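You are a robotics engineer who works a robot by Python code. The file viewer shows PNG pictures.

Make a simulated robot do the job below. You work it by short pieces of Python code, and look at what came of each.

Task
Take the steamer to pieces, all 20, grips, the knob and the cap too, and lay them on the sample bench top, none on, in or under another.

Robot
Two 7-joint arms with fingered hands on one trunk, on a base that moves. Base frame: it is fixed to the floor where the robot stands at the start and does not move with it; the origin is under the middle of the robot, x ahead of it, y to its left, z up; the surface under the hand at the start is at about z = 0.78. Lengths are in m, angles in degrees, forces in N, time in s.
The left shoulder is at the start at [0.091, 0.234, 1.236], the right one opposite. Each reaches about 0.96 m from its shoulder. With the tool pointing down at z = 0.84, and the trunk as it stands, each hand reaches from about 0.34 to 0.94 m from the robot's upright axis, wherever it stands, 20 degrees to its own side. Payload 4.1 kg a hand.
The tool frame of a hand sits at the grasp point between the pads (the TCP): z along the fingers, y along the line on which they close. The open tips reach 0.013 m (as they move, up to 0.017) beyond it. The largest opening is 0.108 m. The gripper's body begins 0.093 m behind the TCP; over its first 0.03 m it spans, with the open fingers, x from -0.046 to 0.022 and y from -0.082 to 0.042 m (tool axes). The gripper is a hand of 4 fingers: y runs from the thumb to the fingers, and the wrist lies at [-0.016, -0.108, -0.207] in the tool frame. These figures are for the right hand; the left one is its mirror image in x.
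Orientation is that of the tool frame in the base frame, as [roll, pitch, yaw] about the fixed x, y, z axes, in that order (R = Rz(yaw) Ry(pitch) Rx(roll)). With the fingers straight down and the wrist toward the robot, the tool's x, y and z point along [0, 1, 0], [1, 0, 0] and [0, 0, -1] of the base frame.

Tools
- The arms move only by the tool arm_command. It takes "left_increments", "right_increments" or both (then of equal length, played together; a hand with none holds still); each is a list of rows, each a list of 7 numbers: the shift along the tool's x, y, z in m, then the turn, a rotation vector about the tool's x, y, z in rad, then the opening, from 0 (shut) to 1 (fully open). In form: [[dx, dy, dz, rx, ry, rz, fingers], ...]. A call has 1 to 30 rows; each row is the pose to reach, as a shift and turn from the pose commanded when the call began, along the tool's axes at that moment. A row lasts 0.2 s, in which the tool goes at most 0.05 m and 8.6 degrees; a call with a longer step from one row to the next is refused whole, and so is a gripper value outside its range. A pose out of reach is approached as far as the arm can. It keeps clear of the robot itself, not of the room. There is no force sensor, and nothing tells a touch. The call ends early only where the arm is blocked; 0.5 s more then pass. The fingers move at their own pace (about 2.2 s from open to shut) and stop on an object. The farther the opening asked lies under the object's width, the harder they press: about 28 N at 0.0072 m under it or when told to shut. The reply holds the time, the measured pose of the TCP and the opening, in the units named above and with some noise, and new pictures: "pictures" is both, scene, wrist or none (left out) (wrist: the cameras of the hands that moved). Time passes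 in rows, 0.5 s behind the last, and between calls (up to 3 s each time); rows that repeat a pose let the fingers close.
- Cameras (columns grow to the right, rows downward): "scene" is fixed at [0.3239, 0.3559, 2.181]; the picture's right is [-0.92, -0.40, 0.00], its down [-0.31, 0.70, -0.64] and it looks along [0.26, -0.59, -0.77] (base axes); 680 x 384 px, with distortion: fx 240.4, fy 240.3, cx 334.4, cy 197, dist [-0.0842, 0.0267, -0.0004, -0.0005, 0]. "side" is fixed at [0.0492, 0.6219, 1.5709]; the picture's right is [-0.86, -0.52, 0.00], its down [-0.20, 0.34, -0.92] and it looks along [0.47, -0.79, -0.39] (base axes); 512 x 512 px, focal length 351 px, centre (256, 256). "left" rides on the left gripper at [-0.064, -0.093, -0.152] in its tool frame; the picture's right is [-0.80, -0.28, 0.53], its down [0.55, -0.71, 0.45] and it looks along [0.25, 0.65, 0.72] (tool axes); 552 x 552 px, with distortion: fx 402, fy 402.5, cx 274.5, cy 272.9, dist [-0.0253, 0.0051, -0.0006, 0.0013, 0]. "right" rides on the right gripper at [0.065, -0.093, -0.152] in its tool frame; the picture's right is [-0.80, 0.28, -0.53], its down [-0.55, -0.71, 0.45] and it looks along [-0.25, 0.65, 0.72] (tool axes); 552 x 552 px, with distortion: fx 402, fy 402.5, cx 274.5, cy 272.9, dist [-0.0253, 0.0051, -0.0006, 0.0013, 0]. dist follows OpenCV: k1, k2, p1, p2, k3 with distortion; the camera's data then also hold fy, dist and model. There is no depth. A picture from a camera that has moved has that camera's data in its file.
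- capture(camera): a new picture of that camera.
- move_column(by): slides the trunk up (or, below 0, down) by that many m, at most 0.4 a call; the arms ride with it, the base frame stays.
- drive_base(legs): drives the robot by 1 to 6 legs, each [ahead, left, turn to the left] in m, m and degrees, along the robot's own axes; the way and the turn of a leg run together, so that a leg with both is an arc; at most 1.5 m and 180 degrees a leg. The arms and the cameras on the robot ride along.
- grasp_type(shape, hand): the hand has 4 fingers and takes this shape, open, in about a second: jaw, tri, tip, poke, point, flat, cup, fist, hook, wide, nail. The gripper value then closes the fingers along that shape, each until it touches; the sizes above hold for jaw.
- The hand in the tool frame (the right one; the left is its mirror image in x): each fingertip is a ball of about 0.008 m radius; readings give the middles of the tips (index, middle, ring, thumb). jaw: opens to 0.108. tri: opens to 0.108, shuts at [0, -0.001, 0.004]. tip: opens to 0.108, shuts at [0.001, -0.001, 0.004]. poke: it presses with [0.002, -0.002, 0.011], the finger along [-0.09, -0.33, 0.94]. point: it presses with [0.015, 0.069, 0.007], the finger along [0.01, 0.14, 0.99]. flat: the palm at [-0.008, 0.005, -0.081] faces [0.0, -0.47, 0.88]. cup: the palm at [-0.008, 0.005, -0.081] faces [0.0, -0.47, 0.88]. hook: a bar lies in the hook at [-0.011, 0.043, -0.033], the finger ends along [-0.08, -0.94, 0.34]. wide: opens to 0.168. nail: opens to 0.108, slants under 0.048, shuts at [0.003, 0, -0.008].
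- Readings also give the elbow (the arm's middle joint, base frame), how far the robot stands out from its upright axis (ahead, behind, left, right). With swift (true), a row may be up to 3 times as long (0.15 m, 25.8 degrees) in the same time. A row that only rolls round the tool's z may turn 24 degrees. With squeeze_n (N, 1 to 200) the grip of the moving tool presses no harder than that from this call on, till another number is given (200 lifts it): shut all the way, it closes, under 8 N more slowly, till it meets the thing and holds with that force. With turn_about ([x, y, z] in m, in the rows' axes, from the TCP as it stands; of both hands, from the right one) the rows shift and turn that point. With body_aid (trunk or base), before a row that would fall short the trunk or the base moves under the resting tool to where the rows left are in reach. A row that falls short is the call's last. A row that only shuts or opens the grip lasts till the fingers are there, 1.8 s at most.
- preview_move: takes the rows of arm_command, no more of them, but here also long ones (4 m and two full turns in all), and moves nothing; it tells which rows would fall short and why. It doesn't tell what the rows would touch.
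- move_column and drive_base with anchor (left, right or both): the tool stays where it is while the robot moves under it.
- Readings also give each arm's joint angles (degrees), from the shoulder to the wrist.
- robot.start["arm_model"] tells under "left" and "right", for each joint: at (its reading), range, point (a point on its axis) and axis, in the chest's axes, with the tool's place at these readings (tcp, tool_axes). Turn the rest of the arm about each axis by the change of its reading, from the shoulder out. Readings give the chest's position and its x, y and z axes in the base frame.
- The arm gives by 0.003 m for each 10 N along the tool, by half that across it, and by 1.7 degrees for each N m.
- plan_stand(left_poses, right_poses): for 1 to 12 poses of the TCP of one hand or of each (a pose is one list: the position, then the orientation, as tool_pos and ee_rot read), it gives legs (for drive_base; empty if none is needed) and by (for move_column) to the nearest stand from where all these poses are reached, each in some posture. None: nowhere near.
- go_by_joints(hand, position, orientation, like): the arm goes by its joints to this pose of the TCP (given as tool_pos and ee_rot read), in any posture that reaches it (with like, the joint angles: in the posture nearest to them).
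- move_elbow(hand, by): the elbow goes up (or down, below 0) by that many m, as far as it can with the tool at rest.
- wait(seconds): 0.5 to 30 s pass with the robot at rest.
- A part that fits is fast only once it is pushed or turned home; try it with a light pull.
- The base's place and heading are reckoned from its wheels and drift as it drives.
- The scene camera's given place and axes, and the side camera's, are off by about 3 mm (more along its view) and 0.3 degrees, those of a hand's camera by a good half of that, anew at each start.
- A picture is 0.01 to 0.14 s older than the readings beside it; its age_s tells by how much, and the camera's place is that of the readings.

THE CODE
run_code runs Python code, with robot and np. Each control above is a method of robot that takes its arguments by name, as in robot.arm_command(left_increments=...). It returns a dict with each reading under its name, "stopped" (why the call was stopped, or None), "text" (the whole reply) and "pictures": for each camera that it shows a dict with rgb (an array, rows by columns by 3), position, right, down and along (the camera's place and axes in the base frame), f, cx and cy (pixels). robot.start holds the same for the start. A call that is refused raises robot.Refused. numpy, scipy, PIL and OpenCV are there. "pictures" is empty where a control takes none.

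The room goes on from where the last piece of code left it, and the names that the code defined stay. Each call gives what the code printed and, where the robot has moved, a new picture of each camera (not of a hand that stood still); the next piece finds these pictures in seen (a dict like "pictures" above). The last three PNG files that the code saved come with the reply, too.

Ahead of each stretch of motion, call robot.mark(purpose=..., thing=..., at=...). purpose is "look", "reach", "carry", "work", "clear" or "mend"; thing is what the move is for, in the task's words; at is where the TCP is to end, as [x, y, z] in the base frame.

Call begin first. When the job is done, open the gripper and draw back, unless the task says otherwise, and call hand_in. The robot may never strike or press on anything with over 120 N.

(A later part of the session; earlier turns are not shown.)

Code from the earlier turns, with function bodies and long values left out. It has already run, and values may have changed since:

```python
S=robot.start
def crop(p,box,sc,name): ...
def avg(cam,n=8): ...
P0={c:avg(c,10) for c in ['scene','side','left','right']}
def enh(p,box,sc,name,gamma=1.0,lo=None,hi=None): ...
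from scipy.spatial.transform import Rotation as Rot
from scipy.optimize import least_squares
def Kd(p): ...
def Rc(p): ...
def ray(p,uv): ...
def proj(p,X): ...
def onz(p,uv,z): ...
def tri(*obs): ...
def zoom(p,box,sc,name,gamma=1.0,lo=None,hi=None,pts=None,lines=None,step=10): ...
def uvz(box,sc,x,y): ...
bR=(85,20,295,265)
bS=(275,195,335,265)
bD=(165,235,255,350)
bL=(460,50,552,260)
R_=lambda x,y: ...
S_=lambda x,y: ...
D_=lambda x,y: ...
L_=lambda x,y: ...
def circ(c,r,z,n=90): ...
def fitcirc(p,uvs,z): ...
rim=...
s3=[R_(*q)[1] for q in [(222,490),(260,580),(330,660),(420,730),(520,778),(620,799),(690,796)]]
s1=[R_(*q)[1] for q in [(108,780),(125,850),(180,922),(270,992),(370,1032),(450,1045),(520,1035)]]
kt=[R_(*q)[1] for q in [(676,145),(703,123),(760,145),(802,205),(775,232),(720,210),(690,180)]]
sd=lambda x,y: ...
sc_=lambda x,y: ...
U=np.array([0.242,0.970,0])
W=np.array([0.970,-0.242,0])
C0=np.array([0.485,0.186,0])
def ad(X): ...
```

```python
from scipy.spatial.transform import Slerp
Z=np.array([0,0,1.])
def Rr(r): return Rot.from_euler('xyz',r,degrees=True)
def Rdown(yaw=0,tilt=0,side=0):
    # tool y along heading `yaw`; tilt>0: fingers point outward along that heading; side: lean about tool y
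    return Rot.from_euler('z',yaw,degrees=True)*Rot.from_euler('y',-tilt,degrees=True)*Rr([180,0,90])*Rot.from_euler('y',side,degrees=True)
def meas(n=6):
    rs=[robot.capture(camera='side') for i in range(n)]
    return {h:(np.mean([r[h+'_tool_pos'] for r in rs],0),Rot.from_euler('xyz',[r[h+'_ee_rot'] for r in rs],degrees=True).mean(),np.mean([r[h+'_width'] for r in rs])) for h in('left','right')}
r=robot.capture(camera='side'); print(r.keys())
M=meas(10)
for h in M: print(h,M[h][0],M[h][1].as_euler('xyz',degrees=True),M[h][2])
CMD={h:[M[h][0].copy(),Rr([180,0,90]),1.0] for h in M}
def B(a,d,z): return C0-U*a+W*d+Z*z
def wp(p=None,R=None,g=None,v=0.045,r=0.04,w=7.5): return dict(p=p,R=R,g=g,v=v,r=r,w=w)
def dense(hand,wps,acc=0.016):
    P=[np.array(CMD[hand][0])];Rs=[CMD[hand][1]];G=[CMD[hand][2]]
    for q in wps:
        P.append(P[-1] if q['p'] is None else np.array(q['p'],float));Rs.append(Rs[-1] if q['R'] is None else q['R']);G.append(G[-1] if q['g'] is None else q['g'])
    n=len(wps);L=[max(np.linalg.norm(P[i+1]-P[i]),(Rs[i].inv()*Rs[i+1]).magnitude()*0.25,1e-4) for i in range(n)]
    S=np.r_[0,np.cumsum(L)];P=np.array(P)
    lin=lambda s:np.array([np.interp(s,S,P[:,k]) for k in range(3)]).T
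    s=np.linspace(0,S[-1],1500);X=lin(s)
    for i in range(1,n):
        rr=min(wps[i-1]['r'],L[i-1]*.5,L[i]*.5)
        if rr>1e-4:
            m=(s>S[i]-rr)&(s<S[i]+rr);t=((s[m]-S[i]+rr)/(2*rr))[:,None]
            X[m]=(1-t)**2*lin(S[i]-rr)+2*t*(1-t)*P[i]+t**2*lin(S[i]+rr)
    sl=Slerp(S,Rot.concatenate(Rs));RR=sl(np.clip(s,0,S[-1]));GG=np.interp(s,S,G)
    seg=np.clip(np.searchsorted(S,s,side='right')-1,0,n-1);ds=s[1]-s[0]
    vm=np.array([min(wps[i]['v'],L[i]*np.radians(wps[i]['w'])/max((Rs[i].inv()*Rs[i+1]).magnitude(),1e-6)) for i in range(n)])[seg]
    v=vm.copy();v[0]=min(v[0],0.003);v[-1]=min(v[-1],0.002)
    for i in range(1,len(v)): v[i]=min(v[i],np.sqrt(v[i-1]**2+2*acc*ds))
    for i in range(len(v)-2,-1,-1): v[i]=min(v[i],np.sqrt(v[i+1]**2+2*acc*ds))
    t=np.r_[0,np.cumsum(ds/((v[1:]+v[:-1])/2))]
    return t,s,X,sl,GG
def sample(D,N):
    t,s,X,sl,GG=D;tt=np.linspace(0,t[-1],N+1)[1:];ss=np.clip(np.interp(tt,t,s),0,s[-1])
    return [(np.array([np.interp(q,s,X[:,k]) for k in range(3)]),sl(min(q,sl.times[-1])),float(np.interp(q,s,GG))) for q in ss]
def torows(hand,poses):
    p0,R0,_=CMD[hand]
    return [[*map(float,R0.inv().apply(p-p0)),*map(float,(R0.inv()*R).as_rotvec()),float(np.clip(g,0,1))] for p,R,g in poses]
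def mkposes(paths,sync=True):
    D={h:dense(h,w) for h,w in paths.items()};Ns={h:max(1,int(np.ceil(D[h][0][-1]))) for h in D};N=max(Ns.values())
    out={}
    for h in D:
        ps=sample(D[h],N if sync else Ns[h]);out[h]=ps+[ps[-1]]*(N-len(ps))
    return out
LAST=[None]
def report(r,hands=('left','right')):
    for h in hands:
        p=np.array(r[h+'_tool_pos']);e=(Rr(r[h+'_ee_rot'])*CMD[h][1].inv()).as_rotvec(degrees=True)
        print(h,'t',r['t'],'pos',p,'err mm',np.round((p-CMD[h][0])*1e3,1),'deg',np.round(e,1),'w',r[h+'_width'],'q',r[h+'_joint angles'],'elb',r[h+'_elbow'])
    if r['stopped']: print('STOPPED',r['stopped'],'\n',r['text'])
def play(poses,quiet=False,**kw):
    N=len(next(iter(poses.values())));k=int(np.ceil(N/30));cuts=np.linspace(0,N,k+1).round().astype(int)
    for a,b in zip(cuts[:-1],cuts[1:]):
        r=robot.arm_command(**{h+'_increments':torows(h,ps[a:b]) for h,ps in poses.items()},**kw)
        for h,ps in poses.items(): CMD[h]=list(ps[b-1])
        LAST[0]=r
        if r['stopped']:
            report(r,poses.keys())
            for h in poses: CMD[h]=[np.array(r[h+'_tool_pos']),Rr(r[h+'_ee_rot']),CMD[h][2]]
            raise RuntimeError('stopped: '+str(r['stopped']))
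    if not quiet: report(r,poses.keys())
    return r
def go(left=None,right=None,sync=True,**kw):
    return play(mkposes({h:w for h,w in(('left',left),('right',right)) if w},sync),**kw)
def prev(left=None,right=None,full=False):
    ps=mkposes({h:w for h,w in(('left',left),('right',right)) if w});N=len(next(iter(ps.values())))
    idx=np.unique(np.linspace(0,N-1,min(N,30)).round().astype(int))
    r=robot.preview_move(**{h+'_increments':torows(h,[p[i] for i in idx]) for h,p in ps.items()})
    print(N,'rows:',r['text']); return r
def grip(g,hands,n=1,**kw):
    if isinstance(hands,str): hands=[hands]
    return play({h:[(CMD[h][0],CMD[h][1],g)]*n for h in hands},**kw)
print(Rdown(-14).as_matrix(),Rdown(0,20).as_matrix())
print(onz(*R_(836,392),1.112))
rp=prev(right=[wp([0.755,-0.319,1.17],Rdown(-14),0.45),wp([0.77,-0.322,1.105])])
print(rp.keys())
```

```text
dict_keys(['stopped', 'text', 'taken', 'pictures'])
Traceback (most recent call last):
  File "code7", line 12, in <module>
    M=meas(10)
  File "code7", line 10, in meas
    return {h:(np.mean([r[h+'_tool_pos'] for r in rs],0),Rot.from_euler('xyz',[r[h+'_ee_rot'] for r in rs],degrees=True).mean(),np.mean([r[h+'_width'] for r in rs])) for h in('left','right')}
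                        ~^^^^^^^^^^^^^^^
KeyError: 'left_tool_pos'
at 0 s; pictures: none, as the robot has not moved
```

```python
print(r['text'],r['taken'])
CMD={h:[np.array(S[h+'_tool_pos']),Rr([180,0,90]),1.0] for h in('left','right')}
def B(a,d,z): return C0-U*a+W*d+Z*z
def wp(p=None,R=None,g=None,v=0.045,r=0.04,w=7.5): return dict(p=p,R=R,g=g,v=v,r=r,w=w)
def dense(hand,wps,acc=0.016):
    P=[np.array(CMD[hand][0])];Rs=[CMD[hand][1]];G=[CMD[hand][2]]
    for q in wps:
        P.append(P[-1] if q['p'] is None else np.array(q['p'],float));Rs.append(Rs[-1] if q['R'] is None else q['R']);G.append(G[-1] if q['g'] is None else q['g'])
    n=len(wps);L=[max(np.linalg.norm(P[i+1]-P[i]),(Rs[i].inv()*Rs[i+1]).magnitude()*0.25,1e-4) for i in range(n)]
    S=np.r_[0,np.cumsum(L)];P=np.array(P)
    lin=lambda s:np.array([np.interp(s,S,P[:,k]) for k in range(3)]).T
    s=np.linspace(0,S[-1],1500);X=lin(s)
    for i in range(1,n):
        rr=min(wps[i-1]['r'],L[i-1]*.5,L[i]*.5)
        if rr>1e-4:
            m=(s>S[i]-rr)&(s<S[i]+rr);t=((s[m]-S[i]+rr)/(2*rr))[:,None]
            X[m]=(1-t)**2*lin(S[i]-rr)+2*t*(1-t)*P[i]+t**2*lin(S[i]+rr)
    sl=Slerp(S,Rot.concatenate(Rs));GG=np.interp(s,S,G)
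    seg=np.clip(np.searchsorted(S,s,side='right')-1,0,n-1);ds=s[1]-s[0]
    vm=np.array([min(wps[i]['v'],L[i]*np.radians(wps[i]['w'])/max((Rs[i].inv()*Rs[i+1]).magnitude(),1e-6)) for i in range(n)])[seg]
    v=vm.copy();v[0]=min(v[0],0.003);v[-1]=min(v[-1],0.002)
    for i in range(1,len(v)): v[i]=min(v[i],np.sqrt(v[i-1]**2+2*acc*ds))
    for i in range(len(v)-2,-1,-1): v[i]=min(v[i],np.sqrt(v[i+1]**2+2*acc*ds))
    t=np.r_[0,np.cumsum(ds/((v[1:]+v[:-1])/2))]
    return t,s,X,sl,GG
def sample(D,N):
    t,s,X,sl,GG=D;tt=np.linspace(0,t[-1],N+1)[1:];ss=np.clip(np.interp(tt,t,s),0,s[-1])
    return [(np.array([np.interp(q,s,X[:,k]) for k in range(3)]),sl(min(q,sl.times[-1])),float(np.interp(q,s,GG))) for q in ss]
def torows(hand,poses):
    p0,R0,_=CMD[hand]
    return [[*map(float,R0.inv().apply(p-p0)),*map(float,(R0.inv()*R).as_rotvec()),float(np.clip(g,0,1))] for p,R,g in poses]
def mkposes(paths,sync=True):
    D={h:dense(h,w) for h,w in paths.items()};Ns={h:max(1,int(np.ceil(D[h][0][-1]))) for h in D};N=max(Ns.values())
    out={}
    for h in D:
        ps=sample(D[h],N if sync else Ns[h]);out[h]=ps+[ps[-1]]*(N-len(ps))
    return out
LAST=[S]
def report(r,hands=('left','right')):
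    for h in hands:
        p=np.array(r[h+'_tool_pos']);e=(Rr(r[h+'_ee_rot'])*CMD[h][1].inv()).as_rotvec(degrees=True)
        print(h,'t',r['t'],'pos',p,'err mm',np.round((p-CMD[h][0])*1e3,1),'deg',np.round(e,1),'w',r[h+'_width'],'q',r[h+'_joint angles'],'elb',r[h+'_elbow'])
    if r['stopped']: print('STOPPED',r['stopped'],'\n',r['text'])
def play(poses,quiet=False,**kw):
    N=len(next(iter(poses.values())));k=int(np.ceil(N/30));cuts=np.linspace(0,N,k+1).round().astype(int)
    for a,b in zip(cuts[:-1],cuts[1:]):
        r=robot.arm_command(**{h+'_increments':torows(h,ps[a:b]) for h,ps in poses.items()},**kw)
        for h,ps in poses.items(): CMD[h]=list(ps[b-1])
        LAST[0]=r
        if r['stopped']:
            report(r,poses.keys())
            for h in poses: CMD[h]=[np.array(r[h+'_tool_pos']),Rr(r[h+'_ee_rot']),CMD[h][2]]
            raise RuntimeError('stopped: '+str(r['stopped']))
    if not quiet: report(r,poses.keys())
    return r
def go(left=None,right=None,sync=True,**kw):
    return play(mkposes({h:w for h,w in(('left',left),('right',right)) if w},sync),**kw)
def prev(left=None,right=None,full=False):
    ps=mkposes({h:w for h,w in(('left',left),('right',right)) if w});N=len(next(iter(ps.values())))
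    idx=np.unique(np.linspace(0,N-1,min(N,30)).round().astype(int))
    r=robot.preview_move(**{h+'_increments':torows(h,[p[i] for i in idx]) for h,p in ps.items()})
    print(N,'rows:',r['text']); return r
def grip(g,hands,n=1,**kw):
    if isinstance(hands,str): hands=[hands]
    return play({h:[(CMD[h][0],CMD[h][1],g)]*n for h in hands},**kw)
print(Rdown(-14).as_matrix(),Rdown(0,20).as_matrix())
print(onz(*R_(836,392),1.112))
rp=prev(right=[wp([0.755,-0.319,1.17],Rdown(-14),0.45),wp([0.77,-0.322,1.105])])
print(rp.keys())
rp=prev(left=[wp([0.80,-0.15,1.15],Rdown(-14),0.45),wp([0.81,-0.165,1.055]),wp([0.81,-0.165,0.86])])
rp=prev(right=[wp([0.75,-0.38,1.15],Rdown(-14),0.45),wp([0.75,-0.38,0.86]),wp(B(1.05,.45,.8)),wp(B(1.05,.1,.8)),wp(B(.5,.05,.8))])
```

```text
taken 
[[ 0.2419  0.9703  0.    ]
 [ 0.9703 -0.2419 -0.    ]
 [-0.      0.     -1.    ]] [[ 0.      0.9397  0.342 ]
 [ 1.     -0.     -0.    ]
 [ 0.      0.342  -0.9397]]
[ 0.7729 -0.3201  1.112 ]
13 rows: right hand would fall short: row 9, 10, 11, 12, 13 (row 9: joint 1, 2 at its end (1 is at the shoulder); short by 0.004 m and 0.0 degrees; another posture of the arm reaches the last pose; with body_aid the robot looks for a place from which the rows are in reach)
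right fingertips at the last pose, as now bent (base frame): [[0.83, -0.326, 1.102], [0.826, -0.345, 1.102], [0.822, -0.362, 1.106], [0.708, -0.312, 1.104]]
dict_keys(['stopped', 'text', 'right hand would fall short', 'right fingertips at the last pose, as now bent (base frame)', 'pictures'])
16 rows: every row is in reach
left fingertips at the last pose, as now bent (base frame): [[0.865, -0.188, 0.857], [0.87, -0.169, 0.857], [0.875, -0.152, 0.861], [0.75, -0.142, 0.859]]
50 rows: right hand would fall short: row 6, 7, 8, 9, 10, 11, 12, 13, 14, 15, 16, 17, 18, 19, 20, 21, 22, 23, 24, 25, 26, 27, 28, 29, 30 (row 6: joint 1, 2 at its end (1 is at the shoulder); short by 0.005 m and 0.0 degrees; another posture of the arm reaches the last pose; with body_aid the robot looks for a place from which the rows are in reach)
right fingertips at the last pose, as now bent (base frame): [[0.472, -0.315, 0.797], [0.469, -0.334, 0.797], [0.464, -0.351, 0.801], [0.35, -0.301, 0.799]]
at 0 s; pictures: scene, side
```

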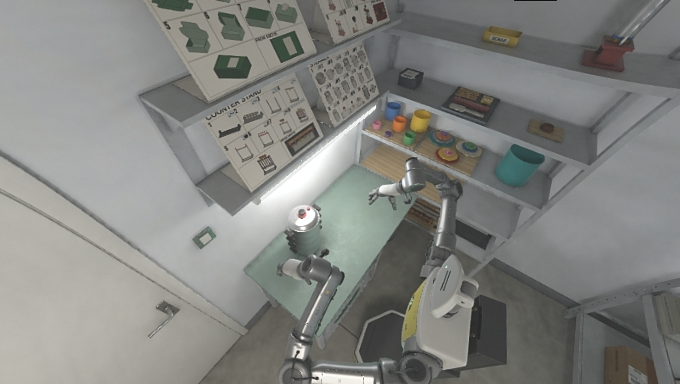

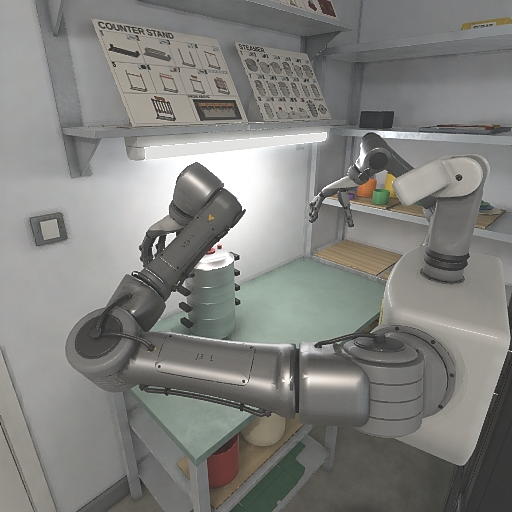

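```python
AM=S['arm_model']
def fk(h,q,chest=None):
    m=AM[h];R=np.eye(3);t=np.zeros(3);pts=[];axs=[]
    for i in range(7):
        a=np.array(m['axis'][i]);a=a/np.linalg.norm(a);p=np.array(m['point'][i])
        pts.append(R@p+t);axs.append(R@a)
        Ri=Rot.from_rotvec(a*np.radians(q[i]-m['at'][i])).as_matrix()
        t=R@(p-Ri@p)+t;R=R@Ri
    cp=np.array(LAST[0]['chest position']) if chest is None else np.array(chest);CA=np.array(LAST[0]['chest axes']).T
    tcp=CA@(R@np.array(m['tcp'])+t)+cp;Rt=CA@R@np.array(m['tool_axes']).T
    return tcp,Rt,np.array(pts)@CA.T+cp,np.array(axs)@CA.T
def ik(h,p,R,q0,chest=None,it=60,center=0.0):
    rg=np.array(AM[h]['range']);q=np.array(q0,float);Rm=R.as_matrix();mid=rg.mean(1);hw=(rg[:,1]-rg[:,0])/2
    for k in range(it):
        t,Rt,pts,axs=fk(h,q,chest)
        e=np.r_[p-t,0.3*Rot.from_matrix(Rm@Rt.T).as_rotvec()]
        if np.linalg.norm(e)<1e-4 and (center==0 or k>it*.6): break
        J=np.vstack([np.cross(axs,t-pts).T,0.3*axs.T]);Jp=J.T@np.linalg.inv(J@J.T+1e-4*np.eye(6))
        dq=Jp@e
        if center and k<it*.6: dq+=(np.eye(7)-Jp@J)@(-center*((q-mid)/hw)**5)
        n=np.abs(dq).max();dq*=min(1,0.3/max(n,1e-9))
        q=np.clip(q+np.degrees(dq),rg[:,0],rg[:,1])
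    t,Rt,pts,axs=fk(h,q,chest)
    return q,np.linalg.norm(np.r_[p-t,0.3*Rot.from_matrix(Rm@Rt.T).as_rotvec()]),pts
def margin(h,q): rg=np.array(AM[h]['range']);return np.minimum(q-rg[:,0],rg[:,1]-q).min()
def sols(h,p,R,n=40,chest=None,show=True):
    rg=np.array(AM[h]['range']);rs=np.random.RandomState(0);out=[]
    for i in range(n):
        q,e,pts=ik(h,np.array(p),R,rs.uniform(rg[:,0]*.8,rg[:,1]*.8),chest,it=80,center=0.3)
        if e<1e-3 and not any(np.abs(q-o[0]).max()<20 for o in out): out.append((q,pts))
    if show:
        for q,pts in sorted(out,key=lambda o:-margin(h,o[0])): print(h,np.round(q),'m',round(margin(h,q)),'elb',np.round(pts[3],2),'wr',np.round(pts[5],2))
    return out
for h in('left','right'): print(fk(h,S[h+'_joint angles'])[0],S[h+'_tool_pos'],fk(h,S[h+'_joint angles'])[2])
print('cap');_=sols('right',[.772,-.32,1.105],Rdown(-14))
print('low');_=sols('right',B(.8,.15,.8),Rdown(-14))
print('left');_=sols('left',[.81,-.165,1.055],Rdown(-14))
```

```text
[0.612  0.0716 1.2202] [0.6162, 0.0697, 1.2186] [[0.0707 0.1658 1.2178]
 [0.0922 0.2341 1.235 ]
 [0.1966 0.2817 1.2304]
 [0.4523 0.3679 1.2351]
 [0.4734 0.2738 1.2884]
 [0.5033 0.0879 1.4269]
 [0.5366 0.0879 1.3831]]
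[ 0.3884 -0.4019  1.2416] [0.3918, -0.4042, 1.2408] [[ 0.0707 -0.1655  1.2178]
 [ 0.0699 -0.2391  1.2178]
 [ 0.0689 -0.3537  1.2259]
 [ 0.0891 -0.6197  1.2666]
 [ 0.1663 -0.5911  1.34  ]
 [ 0.2799 -0.4181  1.4484]
 [ 0.3132 -0.4182  1.4046]]
cap
right [  95.   64.  -89.   71.  -98.   60. -134.] m 38 elb [ 0.38 -0.47  1.34] wr [ 0.66 -0.31  1.31]
right [ 73.  61. -59.  93.  58. -79.  62.] m 36 elb [ 0.38 -0.49  1.24] wr [ 0.66 -0.31  1.31]
right [ 60.  46. -30.  90.  41. -95.  48.] m 20 elb [ 0.4  -0.44  1.14] wr [ 0.66 -0.31  1.31]
right [ 77.  -7.  52.  75. -41. -92. -15.] m 16 elb [ 0.45 -0.12  1.14] wr [ 0.66 -0.31  1.31]
right [ 69.  -2.  54.  89. 146.  99. 152.] m 16 elb [ 0.44 -0.17  1.09] wr [ 0.66 -0.31  1.31]
right [  66.    3.   28.   78.  -20. -101.   -1.] m 14 elb [ 0.44 -0.19  1.09] wr [ 0.66 -0.31  1.31]
right [ 88. -11.  74.  73. -55. -82. -23.] m 12 elb [ 0.45 -0.09  1.19] wr [ 0.66 -0.31  1.31]
right [104. -12. 109.  94. 116.  68. 126.] m 11 elb [ 0.43 -0.06  1.27] wr [ 0.66 -0.31  1.31]
right [125.   3. 147.  94.  99.  39. 115.] m 0 elb [ 0.41 -0.1   1.42] wr [ 0.66 -0.31  1.31]
low
right [  3.  98. -59. 100.  -9. -12. 116.] m 44 elb [ 0.09 -0.62  1.25] wr [ 0.33 -0.62  1.01]
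right [  35.  100.  -83.   92. -118.    8. -130.] m 42 elb [ 0.13 -0.62  1.28] wr [ 0.33 -0.62  1.01]
right [-14.  93. -36. 104.  14. -18.  88.] m 40 elb [ 0.06 -0.62  1.22] wr [ 0.33 -0.62  1.01]
right [-23.  82. -14. 108.  34. -30.  57.] m 36 elb [ 0.02 -0.62  1.16] wr [ 0.33 -0.62  1.01]
right [ -8.  33.  27. 109.  36. -75.   0.] m 35 elb [ 0.04 -0.46  0.9 ] wr [ 0.33 -0.62  1.01]
right [-19.  53.  11. 109.  42. -57.  21.] m 35 elb [-0.01 -0.55  1.  ] wr [ 0.33 -0.62  1.01]
right [  15.   99.  -60.   91. -109.   10. -143.] m 29 elb [ 0.11 -0.62  1.26] wr [ 0.33 -0.62  1.01]
right [ 14.  13.  53. 106.  18. -93. -30.] m 22 elb [ 0.18 -0.34  0.86] wr [ 0.33 -0.62  1.01]
right [ 47.   8.  91. 101. -11. -97. -70.] m 18 elb [ 0.37 -0.28  0.97] wr [ 0.33 -0.62  1.01]
right [ 68.  17. 135. 108. 154.  88.  64.] m 10 elb [ 0.44 -0.3   1.08] wr [ 0.33 -0.62  1.01]
right [170. 125. 137.  97.   5. -14.  93.] m 0 elb [ 0.07 -0.61  1.23] wr [ 0.33 -0.62  1.01]
left
left [ 96.   4. -78.  44.  67. -61.  52.] m 27 elb [0.46 0.11 1.25] wr [ 0.71 -0.12  1.26]
left [ 89.  -1. -55.  39.  46. -69.  44.] m 22 elb [0.45 0.09 1.2 ] wr [ 0.71 -0.12  1.26]
left [ 86.  -8. -34.  34.  28. -72.  36.] m 15 elb [0.43 0.06 1.19] wr [ 0.71 -0.12  1.26]
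left [ 103.   -0. -114.   13.  -57.   52. -160.] m 11 elb [0.44 0.08 1.27] wr [ 0.71 -0.12  1.26]
left [ 100.   -0.  -86.   11.  -86.   56. -160.] m 9 elb [0.44 0.07 1.26] wr [ 0.71 -0.12  1.26]
left [ 89. -17.   4.  24.  -5. -69.  24.] m 6 elb [0.41 0.02 1.2 ] wr [ 0.71 -0.12  1.26]
left [101. -21.  76.  12. -67. -59.  18.] m 2 elb [0.4  0.01 1.24] wr [ 0.71 -0.12  1.26]
at 0 s; pictures: none, as the robot has not moved
```

```python
zoom(P0['scene'],(290,150,530,384),4.5,'a.png',0.7,step=20)
zoom(P0['side'],(100,150,512,512),2.6,'b.png',0.7,step=20)
print(ad([0,0,0]))
```

```text
[ 0.2978 -0.4254  0.    ]
at 0 s; pictures: a.png, b.png
```

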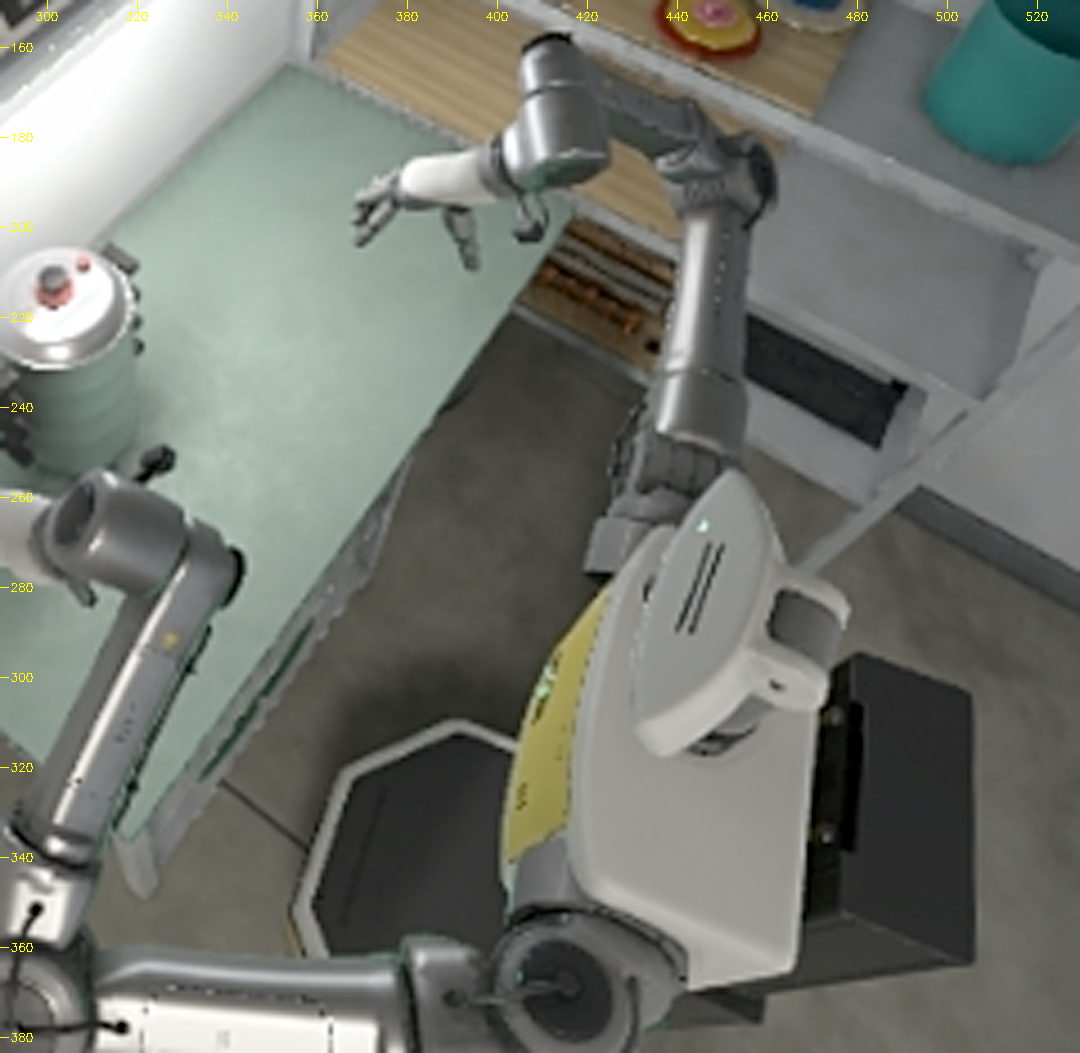

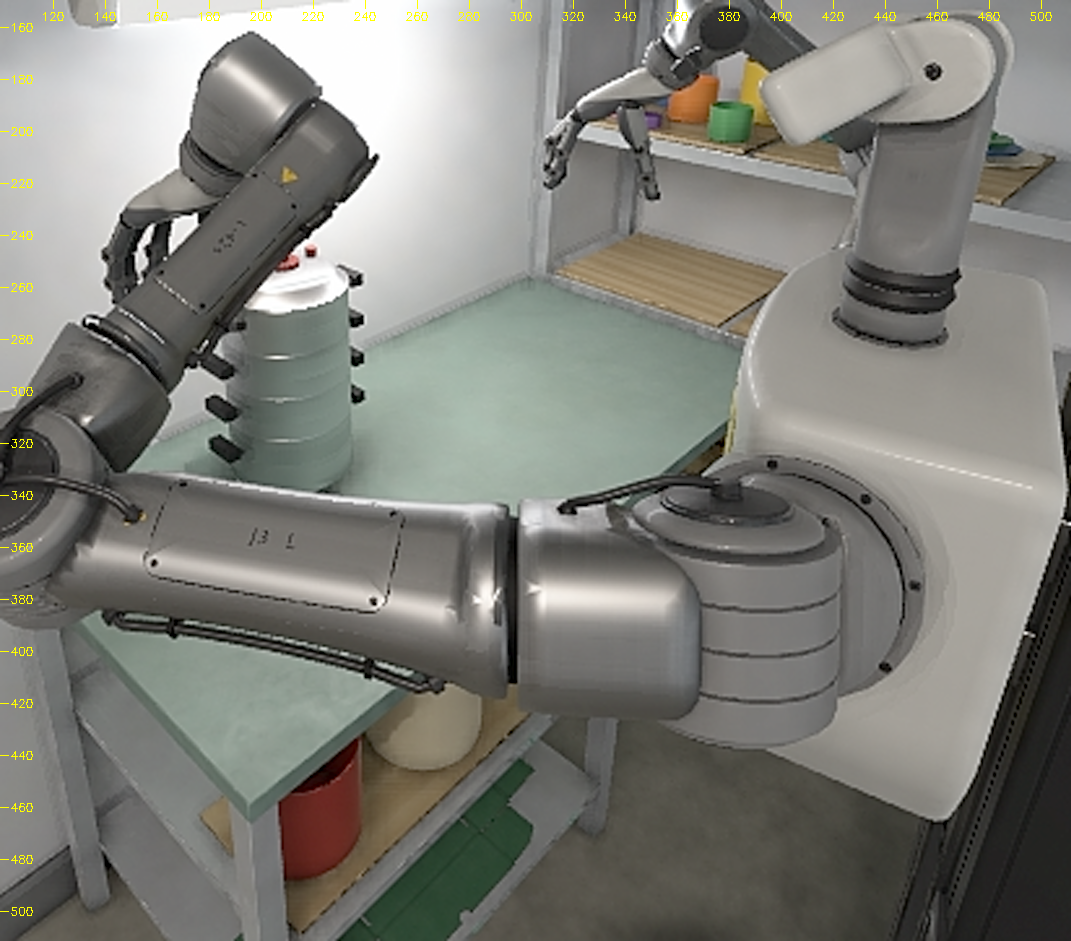

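```python
for z in(0.2,0.3): print([np.round(onz(P0['scene'],uv,z),3) for uv in[(354,352),(365,321),(391,309)]])
print('shelving post',ad(tri((P0['scene'],(357.5,163)),(P0['side'],(309,255)))[0]), ad(tri((P0['scene'],(362,130)),(P0['side'],(313,192)))[0]))
def instand(p,R,a,d,hd=-14):
    o=B(a,d,0);Rz=Rot.from_euler('z',-hd,degrees=True);return Rz.apply(np.array(p)-o),Rz*R
QN={'right':[60,46,-30,90,41,-95,48],'left':[60,46,-30,90,41,-95,48]}
def chk(h,p,R,st,nm='',dz=0):
    pp,RR=instand(p,R,*st);best=None
    for q0 in([60,46,-30,90,41,-85,48],[70,50,-60,80,60,-60,100],[40,20,0,80,0,-80,-30]):
        q,e,pts=ik(h,pp,RR,q0,chest=np.array(S['chest position'])+[0,0,dz],it=100,center=.3)
        if best is None or (e<1e-3 and (best[1]>1e-3 or margin(h,q)>margin(h,best[0]))): best=(q,e,pts)
    q,e,pts=best;print(nm,h,'e',round(e,3),np.round(q),'m',round(margin(h,q)),'elb',np.round(pts[3],2))
for st in[(0.45,-0.36)]:
    for z in(1.1,.92):
        for s in(0,20):
            chk('right',B(.463,.402,z),Rdown(76,0,-s),st,f'rim{z} {s}');chk('left',B(.283,.402,z),Rdown(-104,0,s),st,f'rim{z} {s}')
    for a,d in[(.16,.13),(.45,.13),(.72,.13)]:
        chk('right',B(a+.09,d,.84),Rdown(76,0,-20),st,f'put{a}');chk('left',B(a-.09,d,.84),Rdown(-104,0,20),st,f'put{a}')
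    chk('right',B(.373,.402,1.13),Rdown(-14),st,'knob')
    for a,d in[(.7,.45),(.9,.42),(1.0,.25),(1.05,.1)]: chk('right',B(a,d,.81),Rdown(-34),st,f'pl{a},{d}')
print(Rdown(76,0,-20).apply([0,0,1])@W,Rdown(-104,0,20).apply([0,0,1])@W)
```

```text
[array([0.281, 0.105, 0.2  ]), array([ 0.278, -0.123,  0.2  ]), array([ 0.119, -0.286,  0.2  ])]
[array([0.283, 0.118, 0.3  ]), array([ 0.28 , -0.099,  0.3  ]), array([ 0.129, -0.254,  0.3  ])]
shelving post [1.2335 0.591  0.7744] [1.1746 0.5471 1.162 ]
rim1.1 0 right e 0.0 [ 86.  26. -50.  54. 103. -82. -46.] m 33 elb [ 0.47 -0.27  1.24]
rim1.1 0 left e 0.0 [ 82.  41. -50.  57. 109. -87. -55.] m 28 elb [0.45 0.37 1.25]
rim1.1 20 right e 0.0 [ 81.  38. -57.  82.  91. -63. -38.] m 52 elb [ 0.46 -0.35  1.23]
rim1.1 20 left e 0.0 [ 74.  51. -49.  84.  98. -68. -51.] m 47 elb [0.42 0.44 1.22]
rim0.92 0 right e 0.0 [ 73.  20. -50.  51.  94. -73. -55.] m 42 elb [ 0.46 -0.26  1.14]
rim0.92 0 left e 0.0 [ 68.  34. -48.  55. 100. -79. -64.] m 36 elb [0.44 0.36 1.14]
rim0.92 20 right e 0.0 [ 68.  33. -63.  79.  82. -50. -43.] m 56 elb [ 0.45 -0.35  1.13]
rim0.92 20 left e 0.0 [ 60.  45. -52.  82.  90. -57. -58.] m 58 elb [0.4  0.43 1.12]
put0.16 right e 0.0 [ 62.  16. -85. 106.  31. -55.  17.] m 38 elb [ 0.43 -0.25  1.05]
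put0.16 left e 0.0 [  1.  66. -10. 120.  90. -61. -71.] m 24 elb [0.1  0.59 1.05]
put0.45 right e 0.0 [ 50.  59. -82. 131.  35. -40.   1.] m 13 elb [ 0.33 -0.51  1.11]
put0.45 left e 0.0 [ 50.  59. -82. 131.  35. -40.   1.] m 13 elb [0.33 0.51 1.11]
put0.72 right e 0.0 [  2.  65. -12. 122.  87. -60. -68.] m 22 elb [ 0.11 -0.58  1.05]
put0.72 left e 0.0 [ 49.  14. -73. 109.  30. -64.   2.] m 35 elb [0.38 0.26 0.98]
knob right e 0.0 [101.  25. -83.  77.  68. -74.  78.] m 41 elb [ 0.47 -0.23  1.32]
pl0.7,0.45 right e 0.0 [ 56.  36. -67.  69.  32. -62.  76.] m 53 elb [ 0.4  -0.39  1.07]
pl0.9,0.42 right e 0.0 [ 49.  53. -63.  70.  41. -50.  62.] m 65 elb [ 0.34 -0.49  1.09]
pl1.0,0.25 right e 0.0 [ 13.  64. -28.  97.  34. -55.  54.] m 47 elb [ 0.17 -0.57  1.05]
pl1.05,0.1 right e 0.0 [ -2.  95. -47. 109.  14. -28.  95.] m 35 elb [ 0.09 -0.62  1.23]
0.34192846592852516 0.3419284659285252
at 0 s; pictures: none, as the robot has not moved
```

```python
robot.mark(purpose='reach',thing='steamer',at=[0.62,-0.255,1.22])
tg=B(.45,-.36,0);leg=Rot.from_euler('z',7.5,degrees=True).apply(tg)
r=robot.drive_base(legs=[[float(leg[0]),float(leg[1]),-15.0]]);LAST[0]=r
print(r['text'])
```

```text
t: 2.1
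left_tool_pos: [0.6409, -0.2558, 1.2194]
left_ee_rot: [-180.0, -0.1, 74.9]
left_width: 0.1074
left_shape: jaw
left_fingertips: [[-0.0089, 0.0618, 0.0042], [0.01, 0.0619, 0.0038], [0.0281, 0.0624, -0.0001], [0.0071, -0.0606, 0.0022]]
left_joint angles: [80.0, 39.8, -41.2, 118.2, 61.4, -114.4, 77.7]
left_elbow: [0.5558, 0.0765, 1.237]
right_tool_pos: [0.3019, -0.6541, 1.2399]
right_ee_rot: [-179.9, 0.0, 75.0]
right_width: 0.1076
right_shape: jaw
right_fingertips: [[0.0093, 0.0607, 0.0035], [-0.0105, 0.0615, 0.004], [-0.0278, 0.0618, 0.0005], [-0.0073, -0.0615, 0.0016]]
right_joint angles: [-2.2, 94.1, 46.5, 119.2, -83.2, 94.6, -148.2]
right_elbow: [-0.0464, -0.7866, 1.2675]
trunk travel left (down, up): [-0.725, 0.215]
robot x, y, heading: [0.0292, -0.1651, -15.3]
stands out: [0.697, 0.289, 0.442, 0.694]
chest position: [0.0313, -0.1661, 1.2174]
chest axes: [[0.9656, -0.2601, -0.0033], [0.2601, 0.9656, 0.0016], [0.0027, -0.0024, 1.0]]
at 2 s; pictures: scene, right, left, side
```

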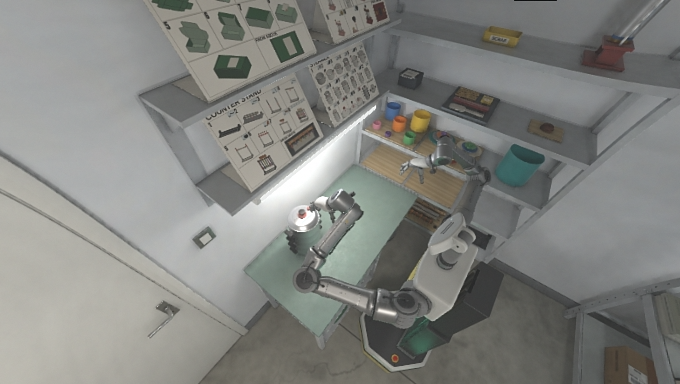

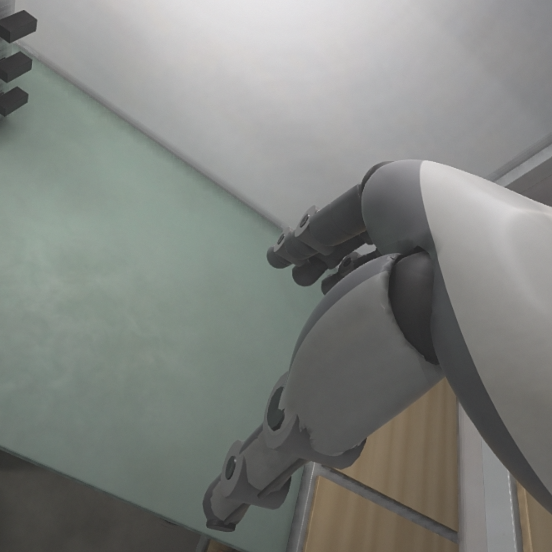

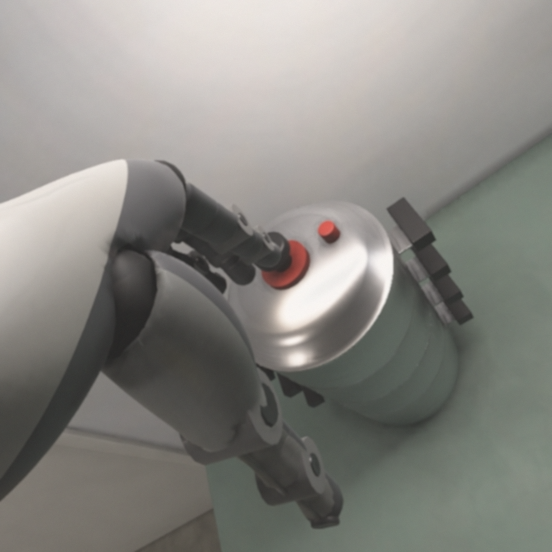

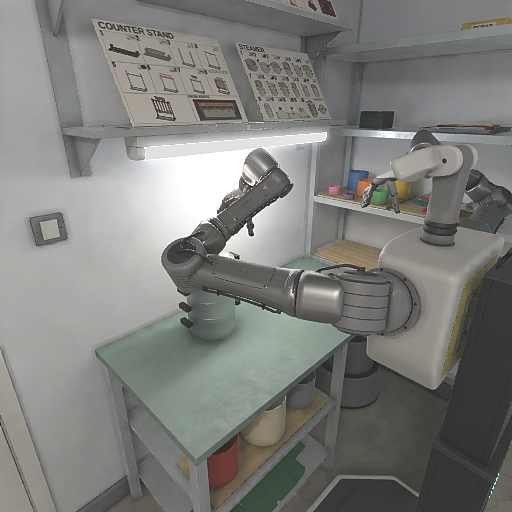

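```python
def avg(cam,n=6):
    ps=[robot.capture(camera=cam)['pictures'][cam] for i in range(n)]
    q=dict(ps[-1]); q['rgb']=np.clip(np.mean([p['rgb'].astype(float) for p in ps],0)+.5,0,255).astype(np.uint8)
    q['position']=np.mean([p['position'] for p in ps],0)
    u,s,vt=np.linalg.svd(np.mean([Rc(p) for p in ps],0));Rm=u@vt;q['right'],q['down'],q['along']=Rm
    return q
P1={c:avg(c,10) for c in['left','right','side','scene']}
for h in('left','right'): CMD[h]=[np.array(r[h+'_tool_pos']),Rdown(-15.05),1.0]
cc=np.array([.782,-.273])
b1=(220,180,490,440)
zoom(P1['left'],b1,4,'a.png',0.8,step=20,lines=[circ(cc,.09,1.076),circ(cc,.0177,1.1355)])
b2=(250,205,350,300)
zoom(P1['left'],b2,10,'b.png',0.8)
b3=(370,185,480,335)
zoom(P1['left'],b3,7,'c.png',0.6)
```

```text
at 2 s; pictures: a.png, b.png, c.png
```

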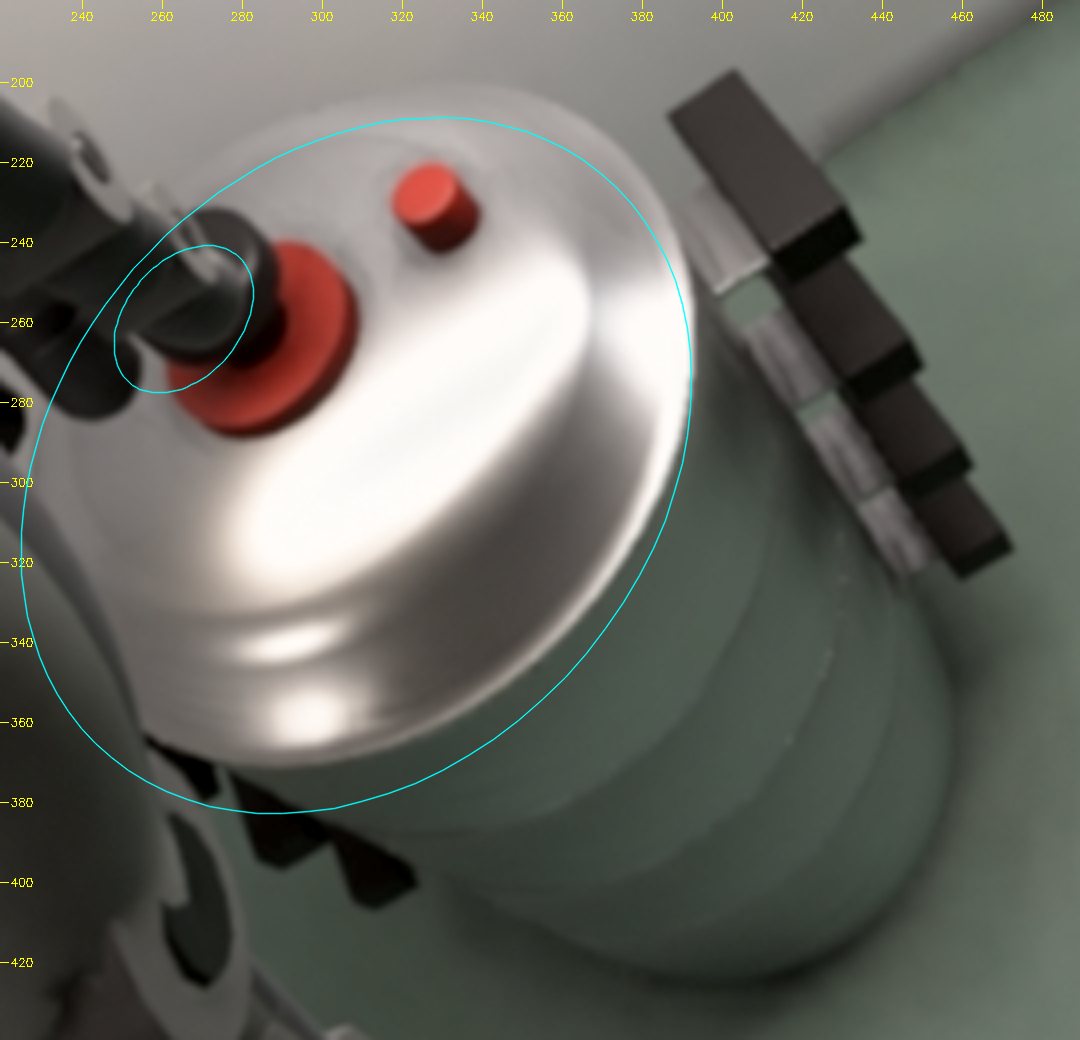

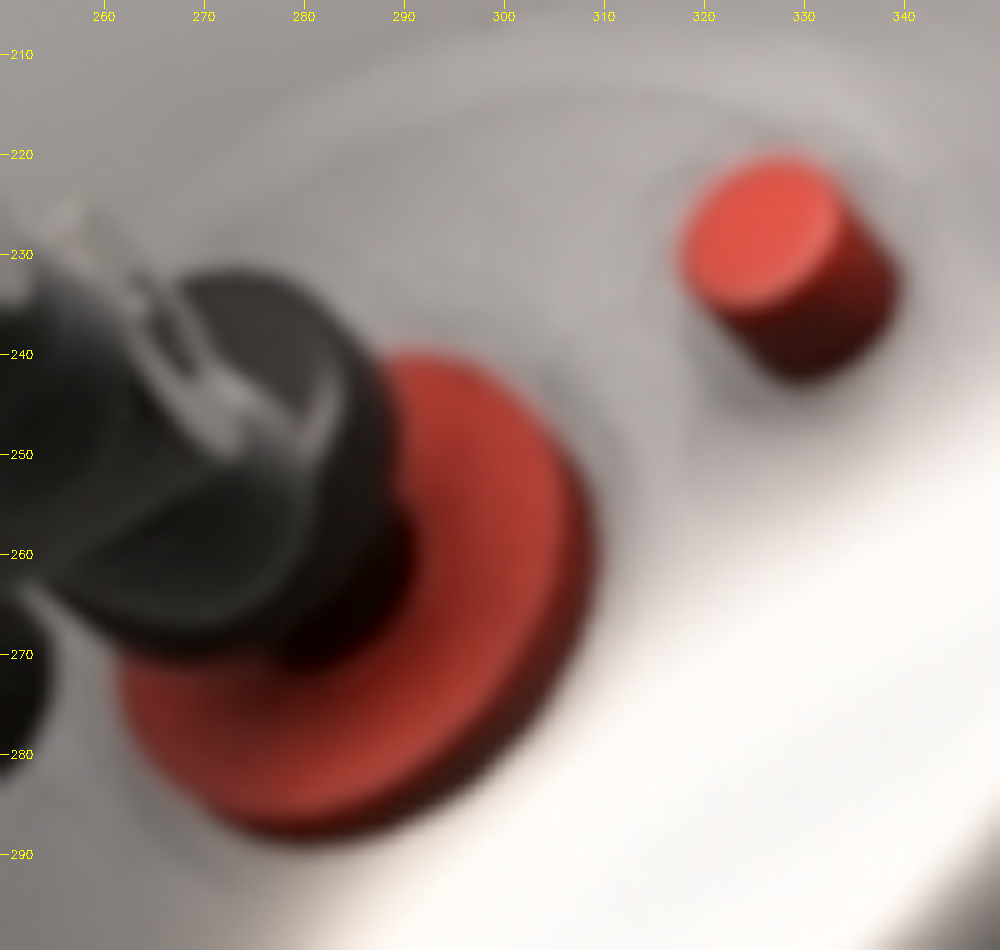

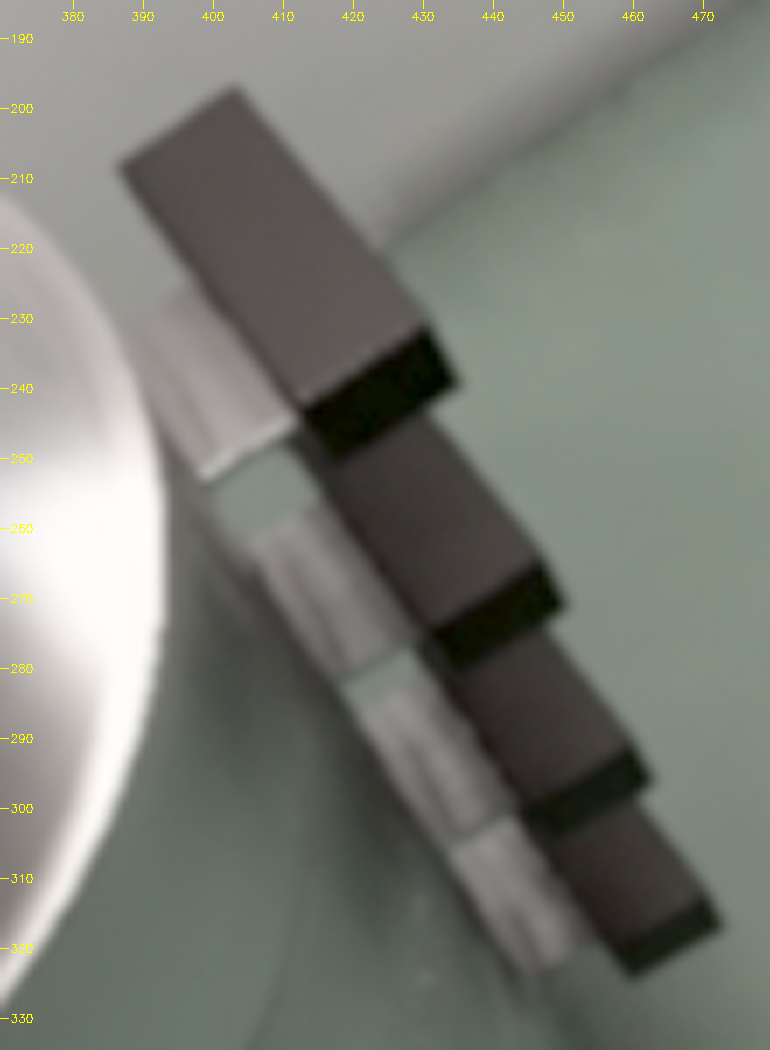

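```python
PAR=dict(cx=(.79,.05),cy=(-.275,.05),th=(-15.5,3),zt=(.78,.01),Rl=(.091,.01),zl=(1.07,.03),Rt=(.09,.01),z1=(.875,.03),
 gi=(.104,.01),go=(.122,.01),gl=(.025,.005),gz=(1.06,.03),pit=(.0635,.005),gh=(.015,.004),
 capr=(.05,.02),capt=(0,.02),capz=(1.11,.03),capR=(.007,.003),kz=(1.135,.03),kR=(.018,.005),cR=(.024,.005),cz=(1.105,.03),
 ox=(0,.005),oy=(0,.005),oth=(0,.3))
for c,sp,sa in(('left',.0018,.17),('right',.0018,.17),('scene',.004,.3),('side',.004,.3)):
    for k in 'xyz': PAR[c+'p'+k]=(0,sp);PAR[c+'r'+k]=(0,sa)
def cor(p,cam,m,old=False):
    q=dict(p);Rm=Rc(p);pos=np.array(p['position'])+Rm.T@np.array([m[cam+'p'+k] for k in'xyz'])
    Rm=Rot.from_rotvec(np.radians([m[cam+'r'+k] for k in'xyz'])).as_matrix()@Rm
    if old or cam in('scene','side'):
        Ro=Rot.from_euler('z',m['oth'],degrees=True).as_matrix();pos=Ro@pos+[m['ox'],m['oy'],0];Rm=Rm@Ro.T
    q['position']=pos;q['right'],q['down'],q['along']=Rm;return q
def SF(m,f,l,z):
    t=np.radians(m['th']);return np.array([m['cx']+f*np.cos(t)-l*np.sin(t),m['cy']+f*np.sin(t)+l*np.cos(t),z])
def G(side,k,far,outer,bot=0): return lambda m:SF(m,m['gl']*(1 if far else -1),side*(m['go'] if outer else m['gi']),m['gz']-k*m['pit']-bot*m['gh'])
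capc=lambda m:SF(m,m['capt'],-m['capr'],m['capz'])
axis=lambda z:(lambda m:SF(m,0,0,m[z]))
CI=lambda Rn,zf:(lambda m:(SF(m,0,0,m[zf] if isinstance(zf,str) else zf(m)),m[Rn]))
VIEWS={'R0':(P0['right'],'right',True),'L0':(P0['left'],'left',True),'S':(P0['scene'],'scene',True),'D':(P0['side'],'side',True),'L1':(P1['left'],'left',False),'R1':(P1['right'],'right',False)}
OBS=[]
def ob(v,box,sc,xy,f,s=0.5): OBS.append((v,'p',np.array(uvz(box,sc,*xy)),f,s))
def oc(v,box,sc,xys,f,s=0.6): OBS.append((v,'c',np.array([uvz(box,sc,*q) for q in xys]),f,s))
for xy,f in[((357,52),G(1,0,1,1)),((220,78),G(1,0,0,1)),((270,133),G(1,0,0,0)),((206,127),G(1,0,0,1,1)),((254,183),G(1,0,0,0,1)),((157,279),G(1,1,0,1)),((104,448),G(1,2,0,1)),((58,594),G(1,3,0,1)),
  ((836,722),G(-1,0,0,0)),((880,769),G(-1,0,0,1)),((928,659),G(-1,0,1,0)),((973,706),G(-1,0,1,1)),((852,810),G(-1,0,0,1,1)),((804,762),G(-1,0,0,0,1)),((816,799),G(-1,1,1,0)),((856,843),G(-1,1,1,1)),((758,962),G(-1,2,1,1)),((672,1064),G(-1,3,1,1)),((568,1157),G(-1,3,0,1,1)),((836,392),capc)]: ob('R0',bR,5,xy,f)
oc('R0',bR,5,[(294,240),(305,300),(345,385),(420,472),(520,548),(620,603),(720,635),(800,638),(880,612),(922,560),(305,170),(350,122)],CI('Rl','zl'),1.)
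oc('R0',bR,5,[(222,490),(260,580),(330,660),(420,730),(520,778),(620,799),(690,796)],CI('Rt',lambda m:m['z1']+2*m['pit']),1.)
oc('R0',bR,5,[(108,780),(125,850),(180,922),(270,992),(370,1032),(450,1045),(520,1035)],CI('Rt','z1'),1.)
oc('R0',bR,5,[(676,145),(703,123),(760,145),(802,205),(775,232),(720,210),(690,180)],CI('kR','kz'),1.)
oc('R0',bR,5,[(612,205),(640,191),(776,300),(760,332),(720,342),(660,315),(615,270),(604,235)],CI('cR','cz'),1.)
for xy,f in[((158,180),G(1,0,1,1)),((258,126),G(1,0,1,0)),((258,336),G(1,0,0,1)),((368,287),G(1,0,0,0)),((268,392),G(1,0,0,1,1)),((374,345),G(1,0,0,0,1)),((295,570),G(1,1,0,1)),((322,745),G(1,2,0,1)),((345,893),G(1,3,0,1)),((200,411),G(1,1,1,1)),((237,594),G(1,2,1,1)),((266,750),G(1,3,1,1))]: ob('L0',bL,5,xy,f)
ob('S',bS,14,(375,228),axis('kz'));ob('S',bS,14,(468,180),capc);ob('S',bS,14,(583,170),lambda m:SF(m,0,-(m['gi']+m['go'])/2,m['gz']));ob('D',bD,9,(490,90),capc)
for xy,f in[((116,166),G(-1,0,1,0)),((236,84),G(-1,0,1,1)),((428,325),G(-1,0,0,1)),((301,407),G(-1,0,0,0)),((461,384),G(-1,0,0,1,1)),((541,561),G(-1,1,0,1)),((426,633),G(-1,1,0,0)),((631,741),G(-1,2,0,1)),((703,891),G(-1,3,0,1)),((723,926),G(-1,3,0,1,1)),((634,979),G(-1,3,0,0,1))]: ob('L1',b3,7,xy,f)
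ob('L1',b2,10,(762,234),capc)
oc('L1',b2,10,[(679,255),(715,185),(785,157),(843,205),(810,280),(735,311)],lambda m:(capc(m),m['capR']))
oc('L1',b2,10,[(420,347),(500,390),(558,480),(555,590),(490,710),(380,795),(280,816),(170,778),(120,690)],CI('cR','cz'))
oc('L1',b2,10,[(180,283),(240,267),(300,290),(338,360),(335,420)],CI('kR','kz'),1.)
oc('L1',b1,4,[(470,86),(580,115),(660,195),(695,320),(678,440),(620,565),(520,675),(400,750),(290,768),(190,752),(340,105)],CI('Rl','zl'),1.)
oc('L1',b1,4,[(400,830),(500,822),(600,775),(700,675),(760,560)],CI('Rt',lambda m:m['z1']+2*m['pit']),1.5)
def resid(m,detail=False):
    V={k:cor(p,c,m,o) for k,(p,c,o) in VIEWS.items()};out=[]
    for v,k,uv,f,s in OBS:
        p=V[v]
        if k=='p': e=(proj(p,f(m))[0]-uv)/s
        else:
            c,r_=f(m);X=np.array([onz(p,u,c[2]) for u in uv]);d=X-c;n=np.linalg.norm(d,axis=1)
            e=np.linalg.norm(proj(p,c+d/n[:,None]*r_)-uv,axis=1)*np.sign(n-r_)/s
        out.append(e)
        if detail and np.abs(e).max()>2: print(v,k,np.round(uv.ravel()[:2]),np.round(e,1))
    return np.concatenate(out)
MOD={}
def fit():
    global MOD
    ks=list(PAR);mu=np.array([PAR[k][0] for k in ks]);sg=np.array([PAR[k][1] for k in ks])
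    x0=np.array([(MOD.get(k,PAR[k][0])-PAR[k][0])/PAR[k][1] for k in ks])
    s=least_squares(lambda x:np.r_[resid(dict(zip(ks,mu+sg*x))),x],x0,loss='soft_l1',f_scale=2)
    MOD=dict(zip(ks,mu+sg*s.x));sd=np.sqrt(np.diag(np.linalg.inv(s.jac.T@s.jac)))*sg
    print('; '.join(f'{k} {MOD[k]:.4f}±{e:.4f}' for k,e in zip(ks,sd)));print('rms',np.sqrt(np.mean(resid(MOD,True)**2)))
fit()
```

```text
cx 0.7918±0.0029; cy -0.2790±0.0018; th -15.4228±0.2085; zt 0.7800±0.0100; Rl 0.0910±0.0007; zl 1.0733±0.0025; Rt 0.0886±0.0012; z1 0.8755±0.0041; gi 0.1044±0.0007; go 0.1226±0.0008; gl 0.0253±0.0002; gz 1.0592±0.0026; pit 0.0644±0.0005; gh 0.0152±0.0004; capr 0.0501±0.0005; capt -0.0003±0.0015; capz 1.1130±0.0026; capR 0.0079±0.0003; kz 1.1336±0.0022; kR 0.0171±0.0004; cR 0.0239±0.0003; cz 1.1065±0.0023; ox 0.0052±0.0014; oy -0.0031±0.0028; oth -0.0701±0.1932; leftpx -0.0003±0.0016; leftrx 0.1238±0.1320; leftpy -0.0000±0.0015; leftry 0.1229±0.0978; leftpz 0.0001±0.0015; leftrz -0.0530±0.1186; rightpx 0.0007±0.0016; rightrx 0.0614±0.1388; rightpy 0.0002±0.0016; rightry -0.2015±0.1172; rightpz 0.0001±0.0014; rightrz 0.0537±0.1138; scenepx 0.0014±0.0036; scenerx 0.2983±0.1797; scenepy 0.0024±0.0038; scenery -0.1831±0.1737; scenepz 0.0000±0.0040; scenerz 0.0620±0.2996; sidepx -0.0000±0.0035; siderx 0.0077±0.1775; sidepy 0.0001±0.0035; sidery 0.0004±0.1777; sidepz 0.0000±0.0040; siderz 0.0008±0.2988
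L0 p [519. 164.] [-0.3 -2.1]
rms 0.6525043101790463
at 2 s; pictures: none, as the robot has not moved
```

```python
TH=MOD['th']
def sf(f,l,z): return SF(MOD,f,l,z)
def tips(r,h):
    R=Rr(r[h+'_ee_rot']);T=np.array(r[h+'_fingertips']);print(h,'tips tool',T.tolist());return np.array(r[h+'_tool_pos'])+R.apply(T)
robot.mark(purpose='reach',thing='knob',at=sf(0,0,1.135).tolist())
r=robot.grasp_type(shape='tri',hand='left');print(r['left_fingertips'],r['left_width'])
r=go(left=[wp(sf(-.006,0,1.172),Rdown(TH),0.56)])
print(tips(r,'left'))
```

```text
[[-0.01, 0.0608, 0.0038], [0.01, 0.0619, 0.0038], [0.0275, -0.0078, -0.0569], [0.0071, -0.0606, 0.0022]] 0.1051
left t 5.3 pos [ 0.7838 -0.2758  1.1714] err mm [-2.2  1.6 -0.6] deg [ 0.2  0.1 -0.2] w 0.0587 q [84.4, 40.5, -56.6, 91.8, 58.4, -89.8, 63.3] elb [0.5641, 0.0665, 1.2564]
left tips tool [[-0.0082, 0.0374, 0.0039], [0.0099, 0.0373, 0.0038], [0.0272, -0.0081, -0.0604], [0.0046, -0.0385, 0.0031]]
[[ 0.8176 -0.2937  1.1673]
 [ 0.8224 -0.2763  1.1675]
 [ 0.7835 -0.2477  1.2319]
 [ 0.7479 -0.261   1.1685]]
at 5 s; pictures: scene, left, side
```

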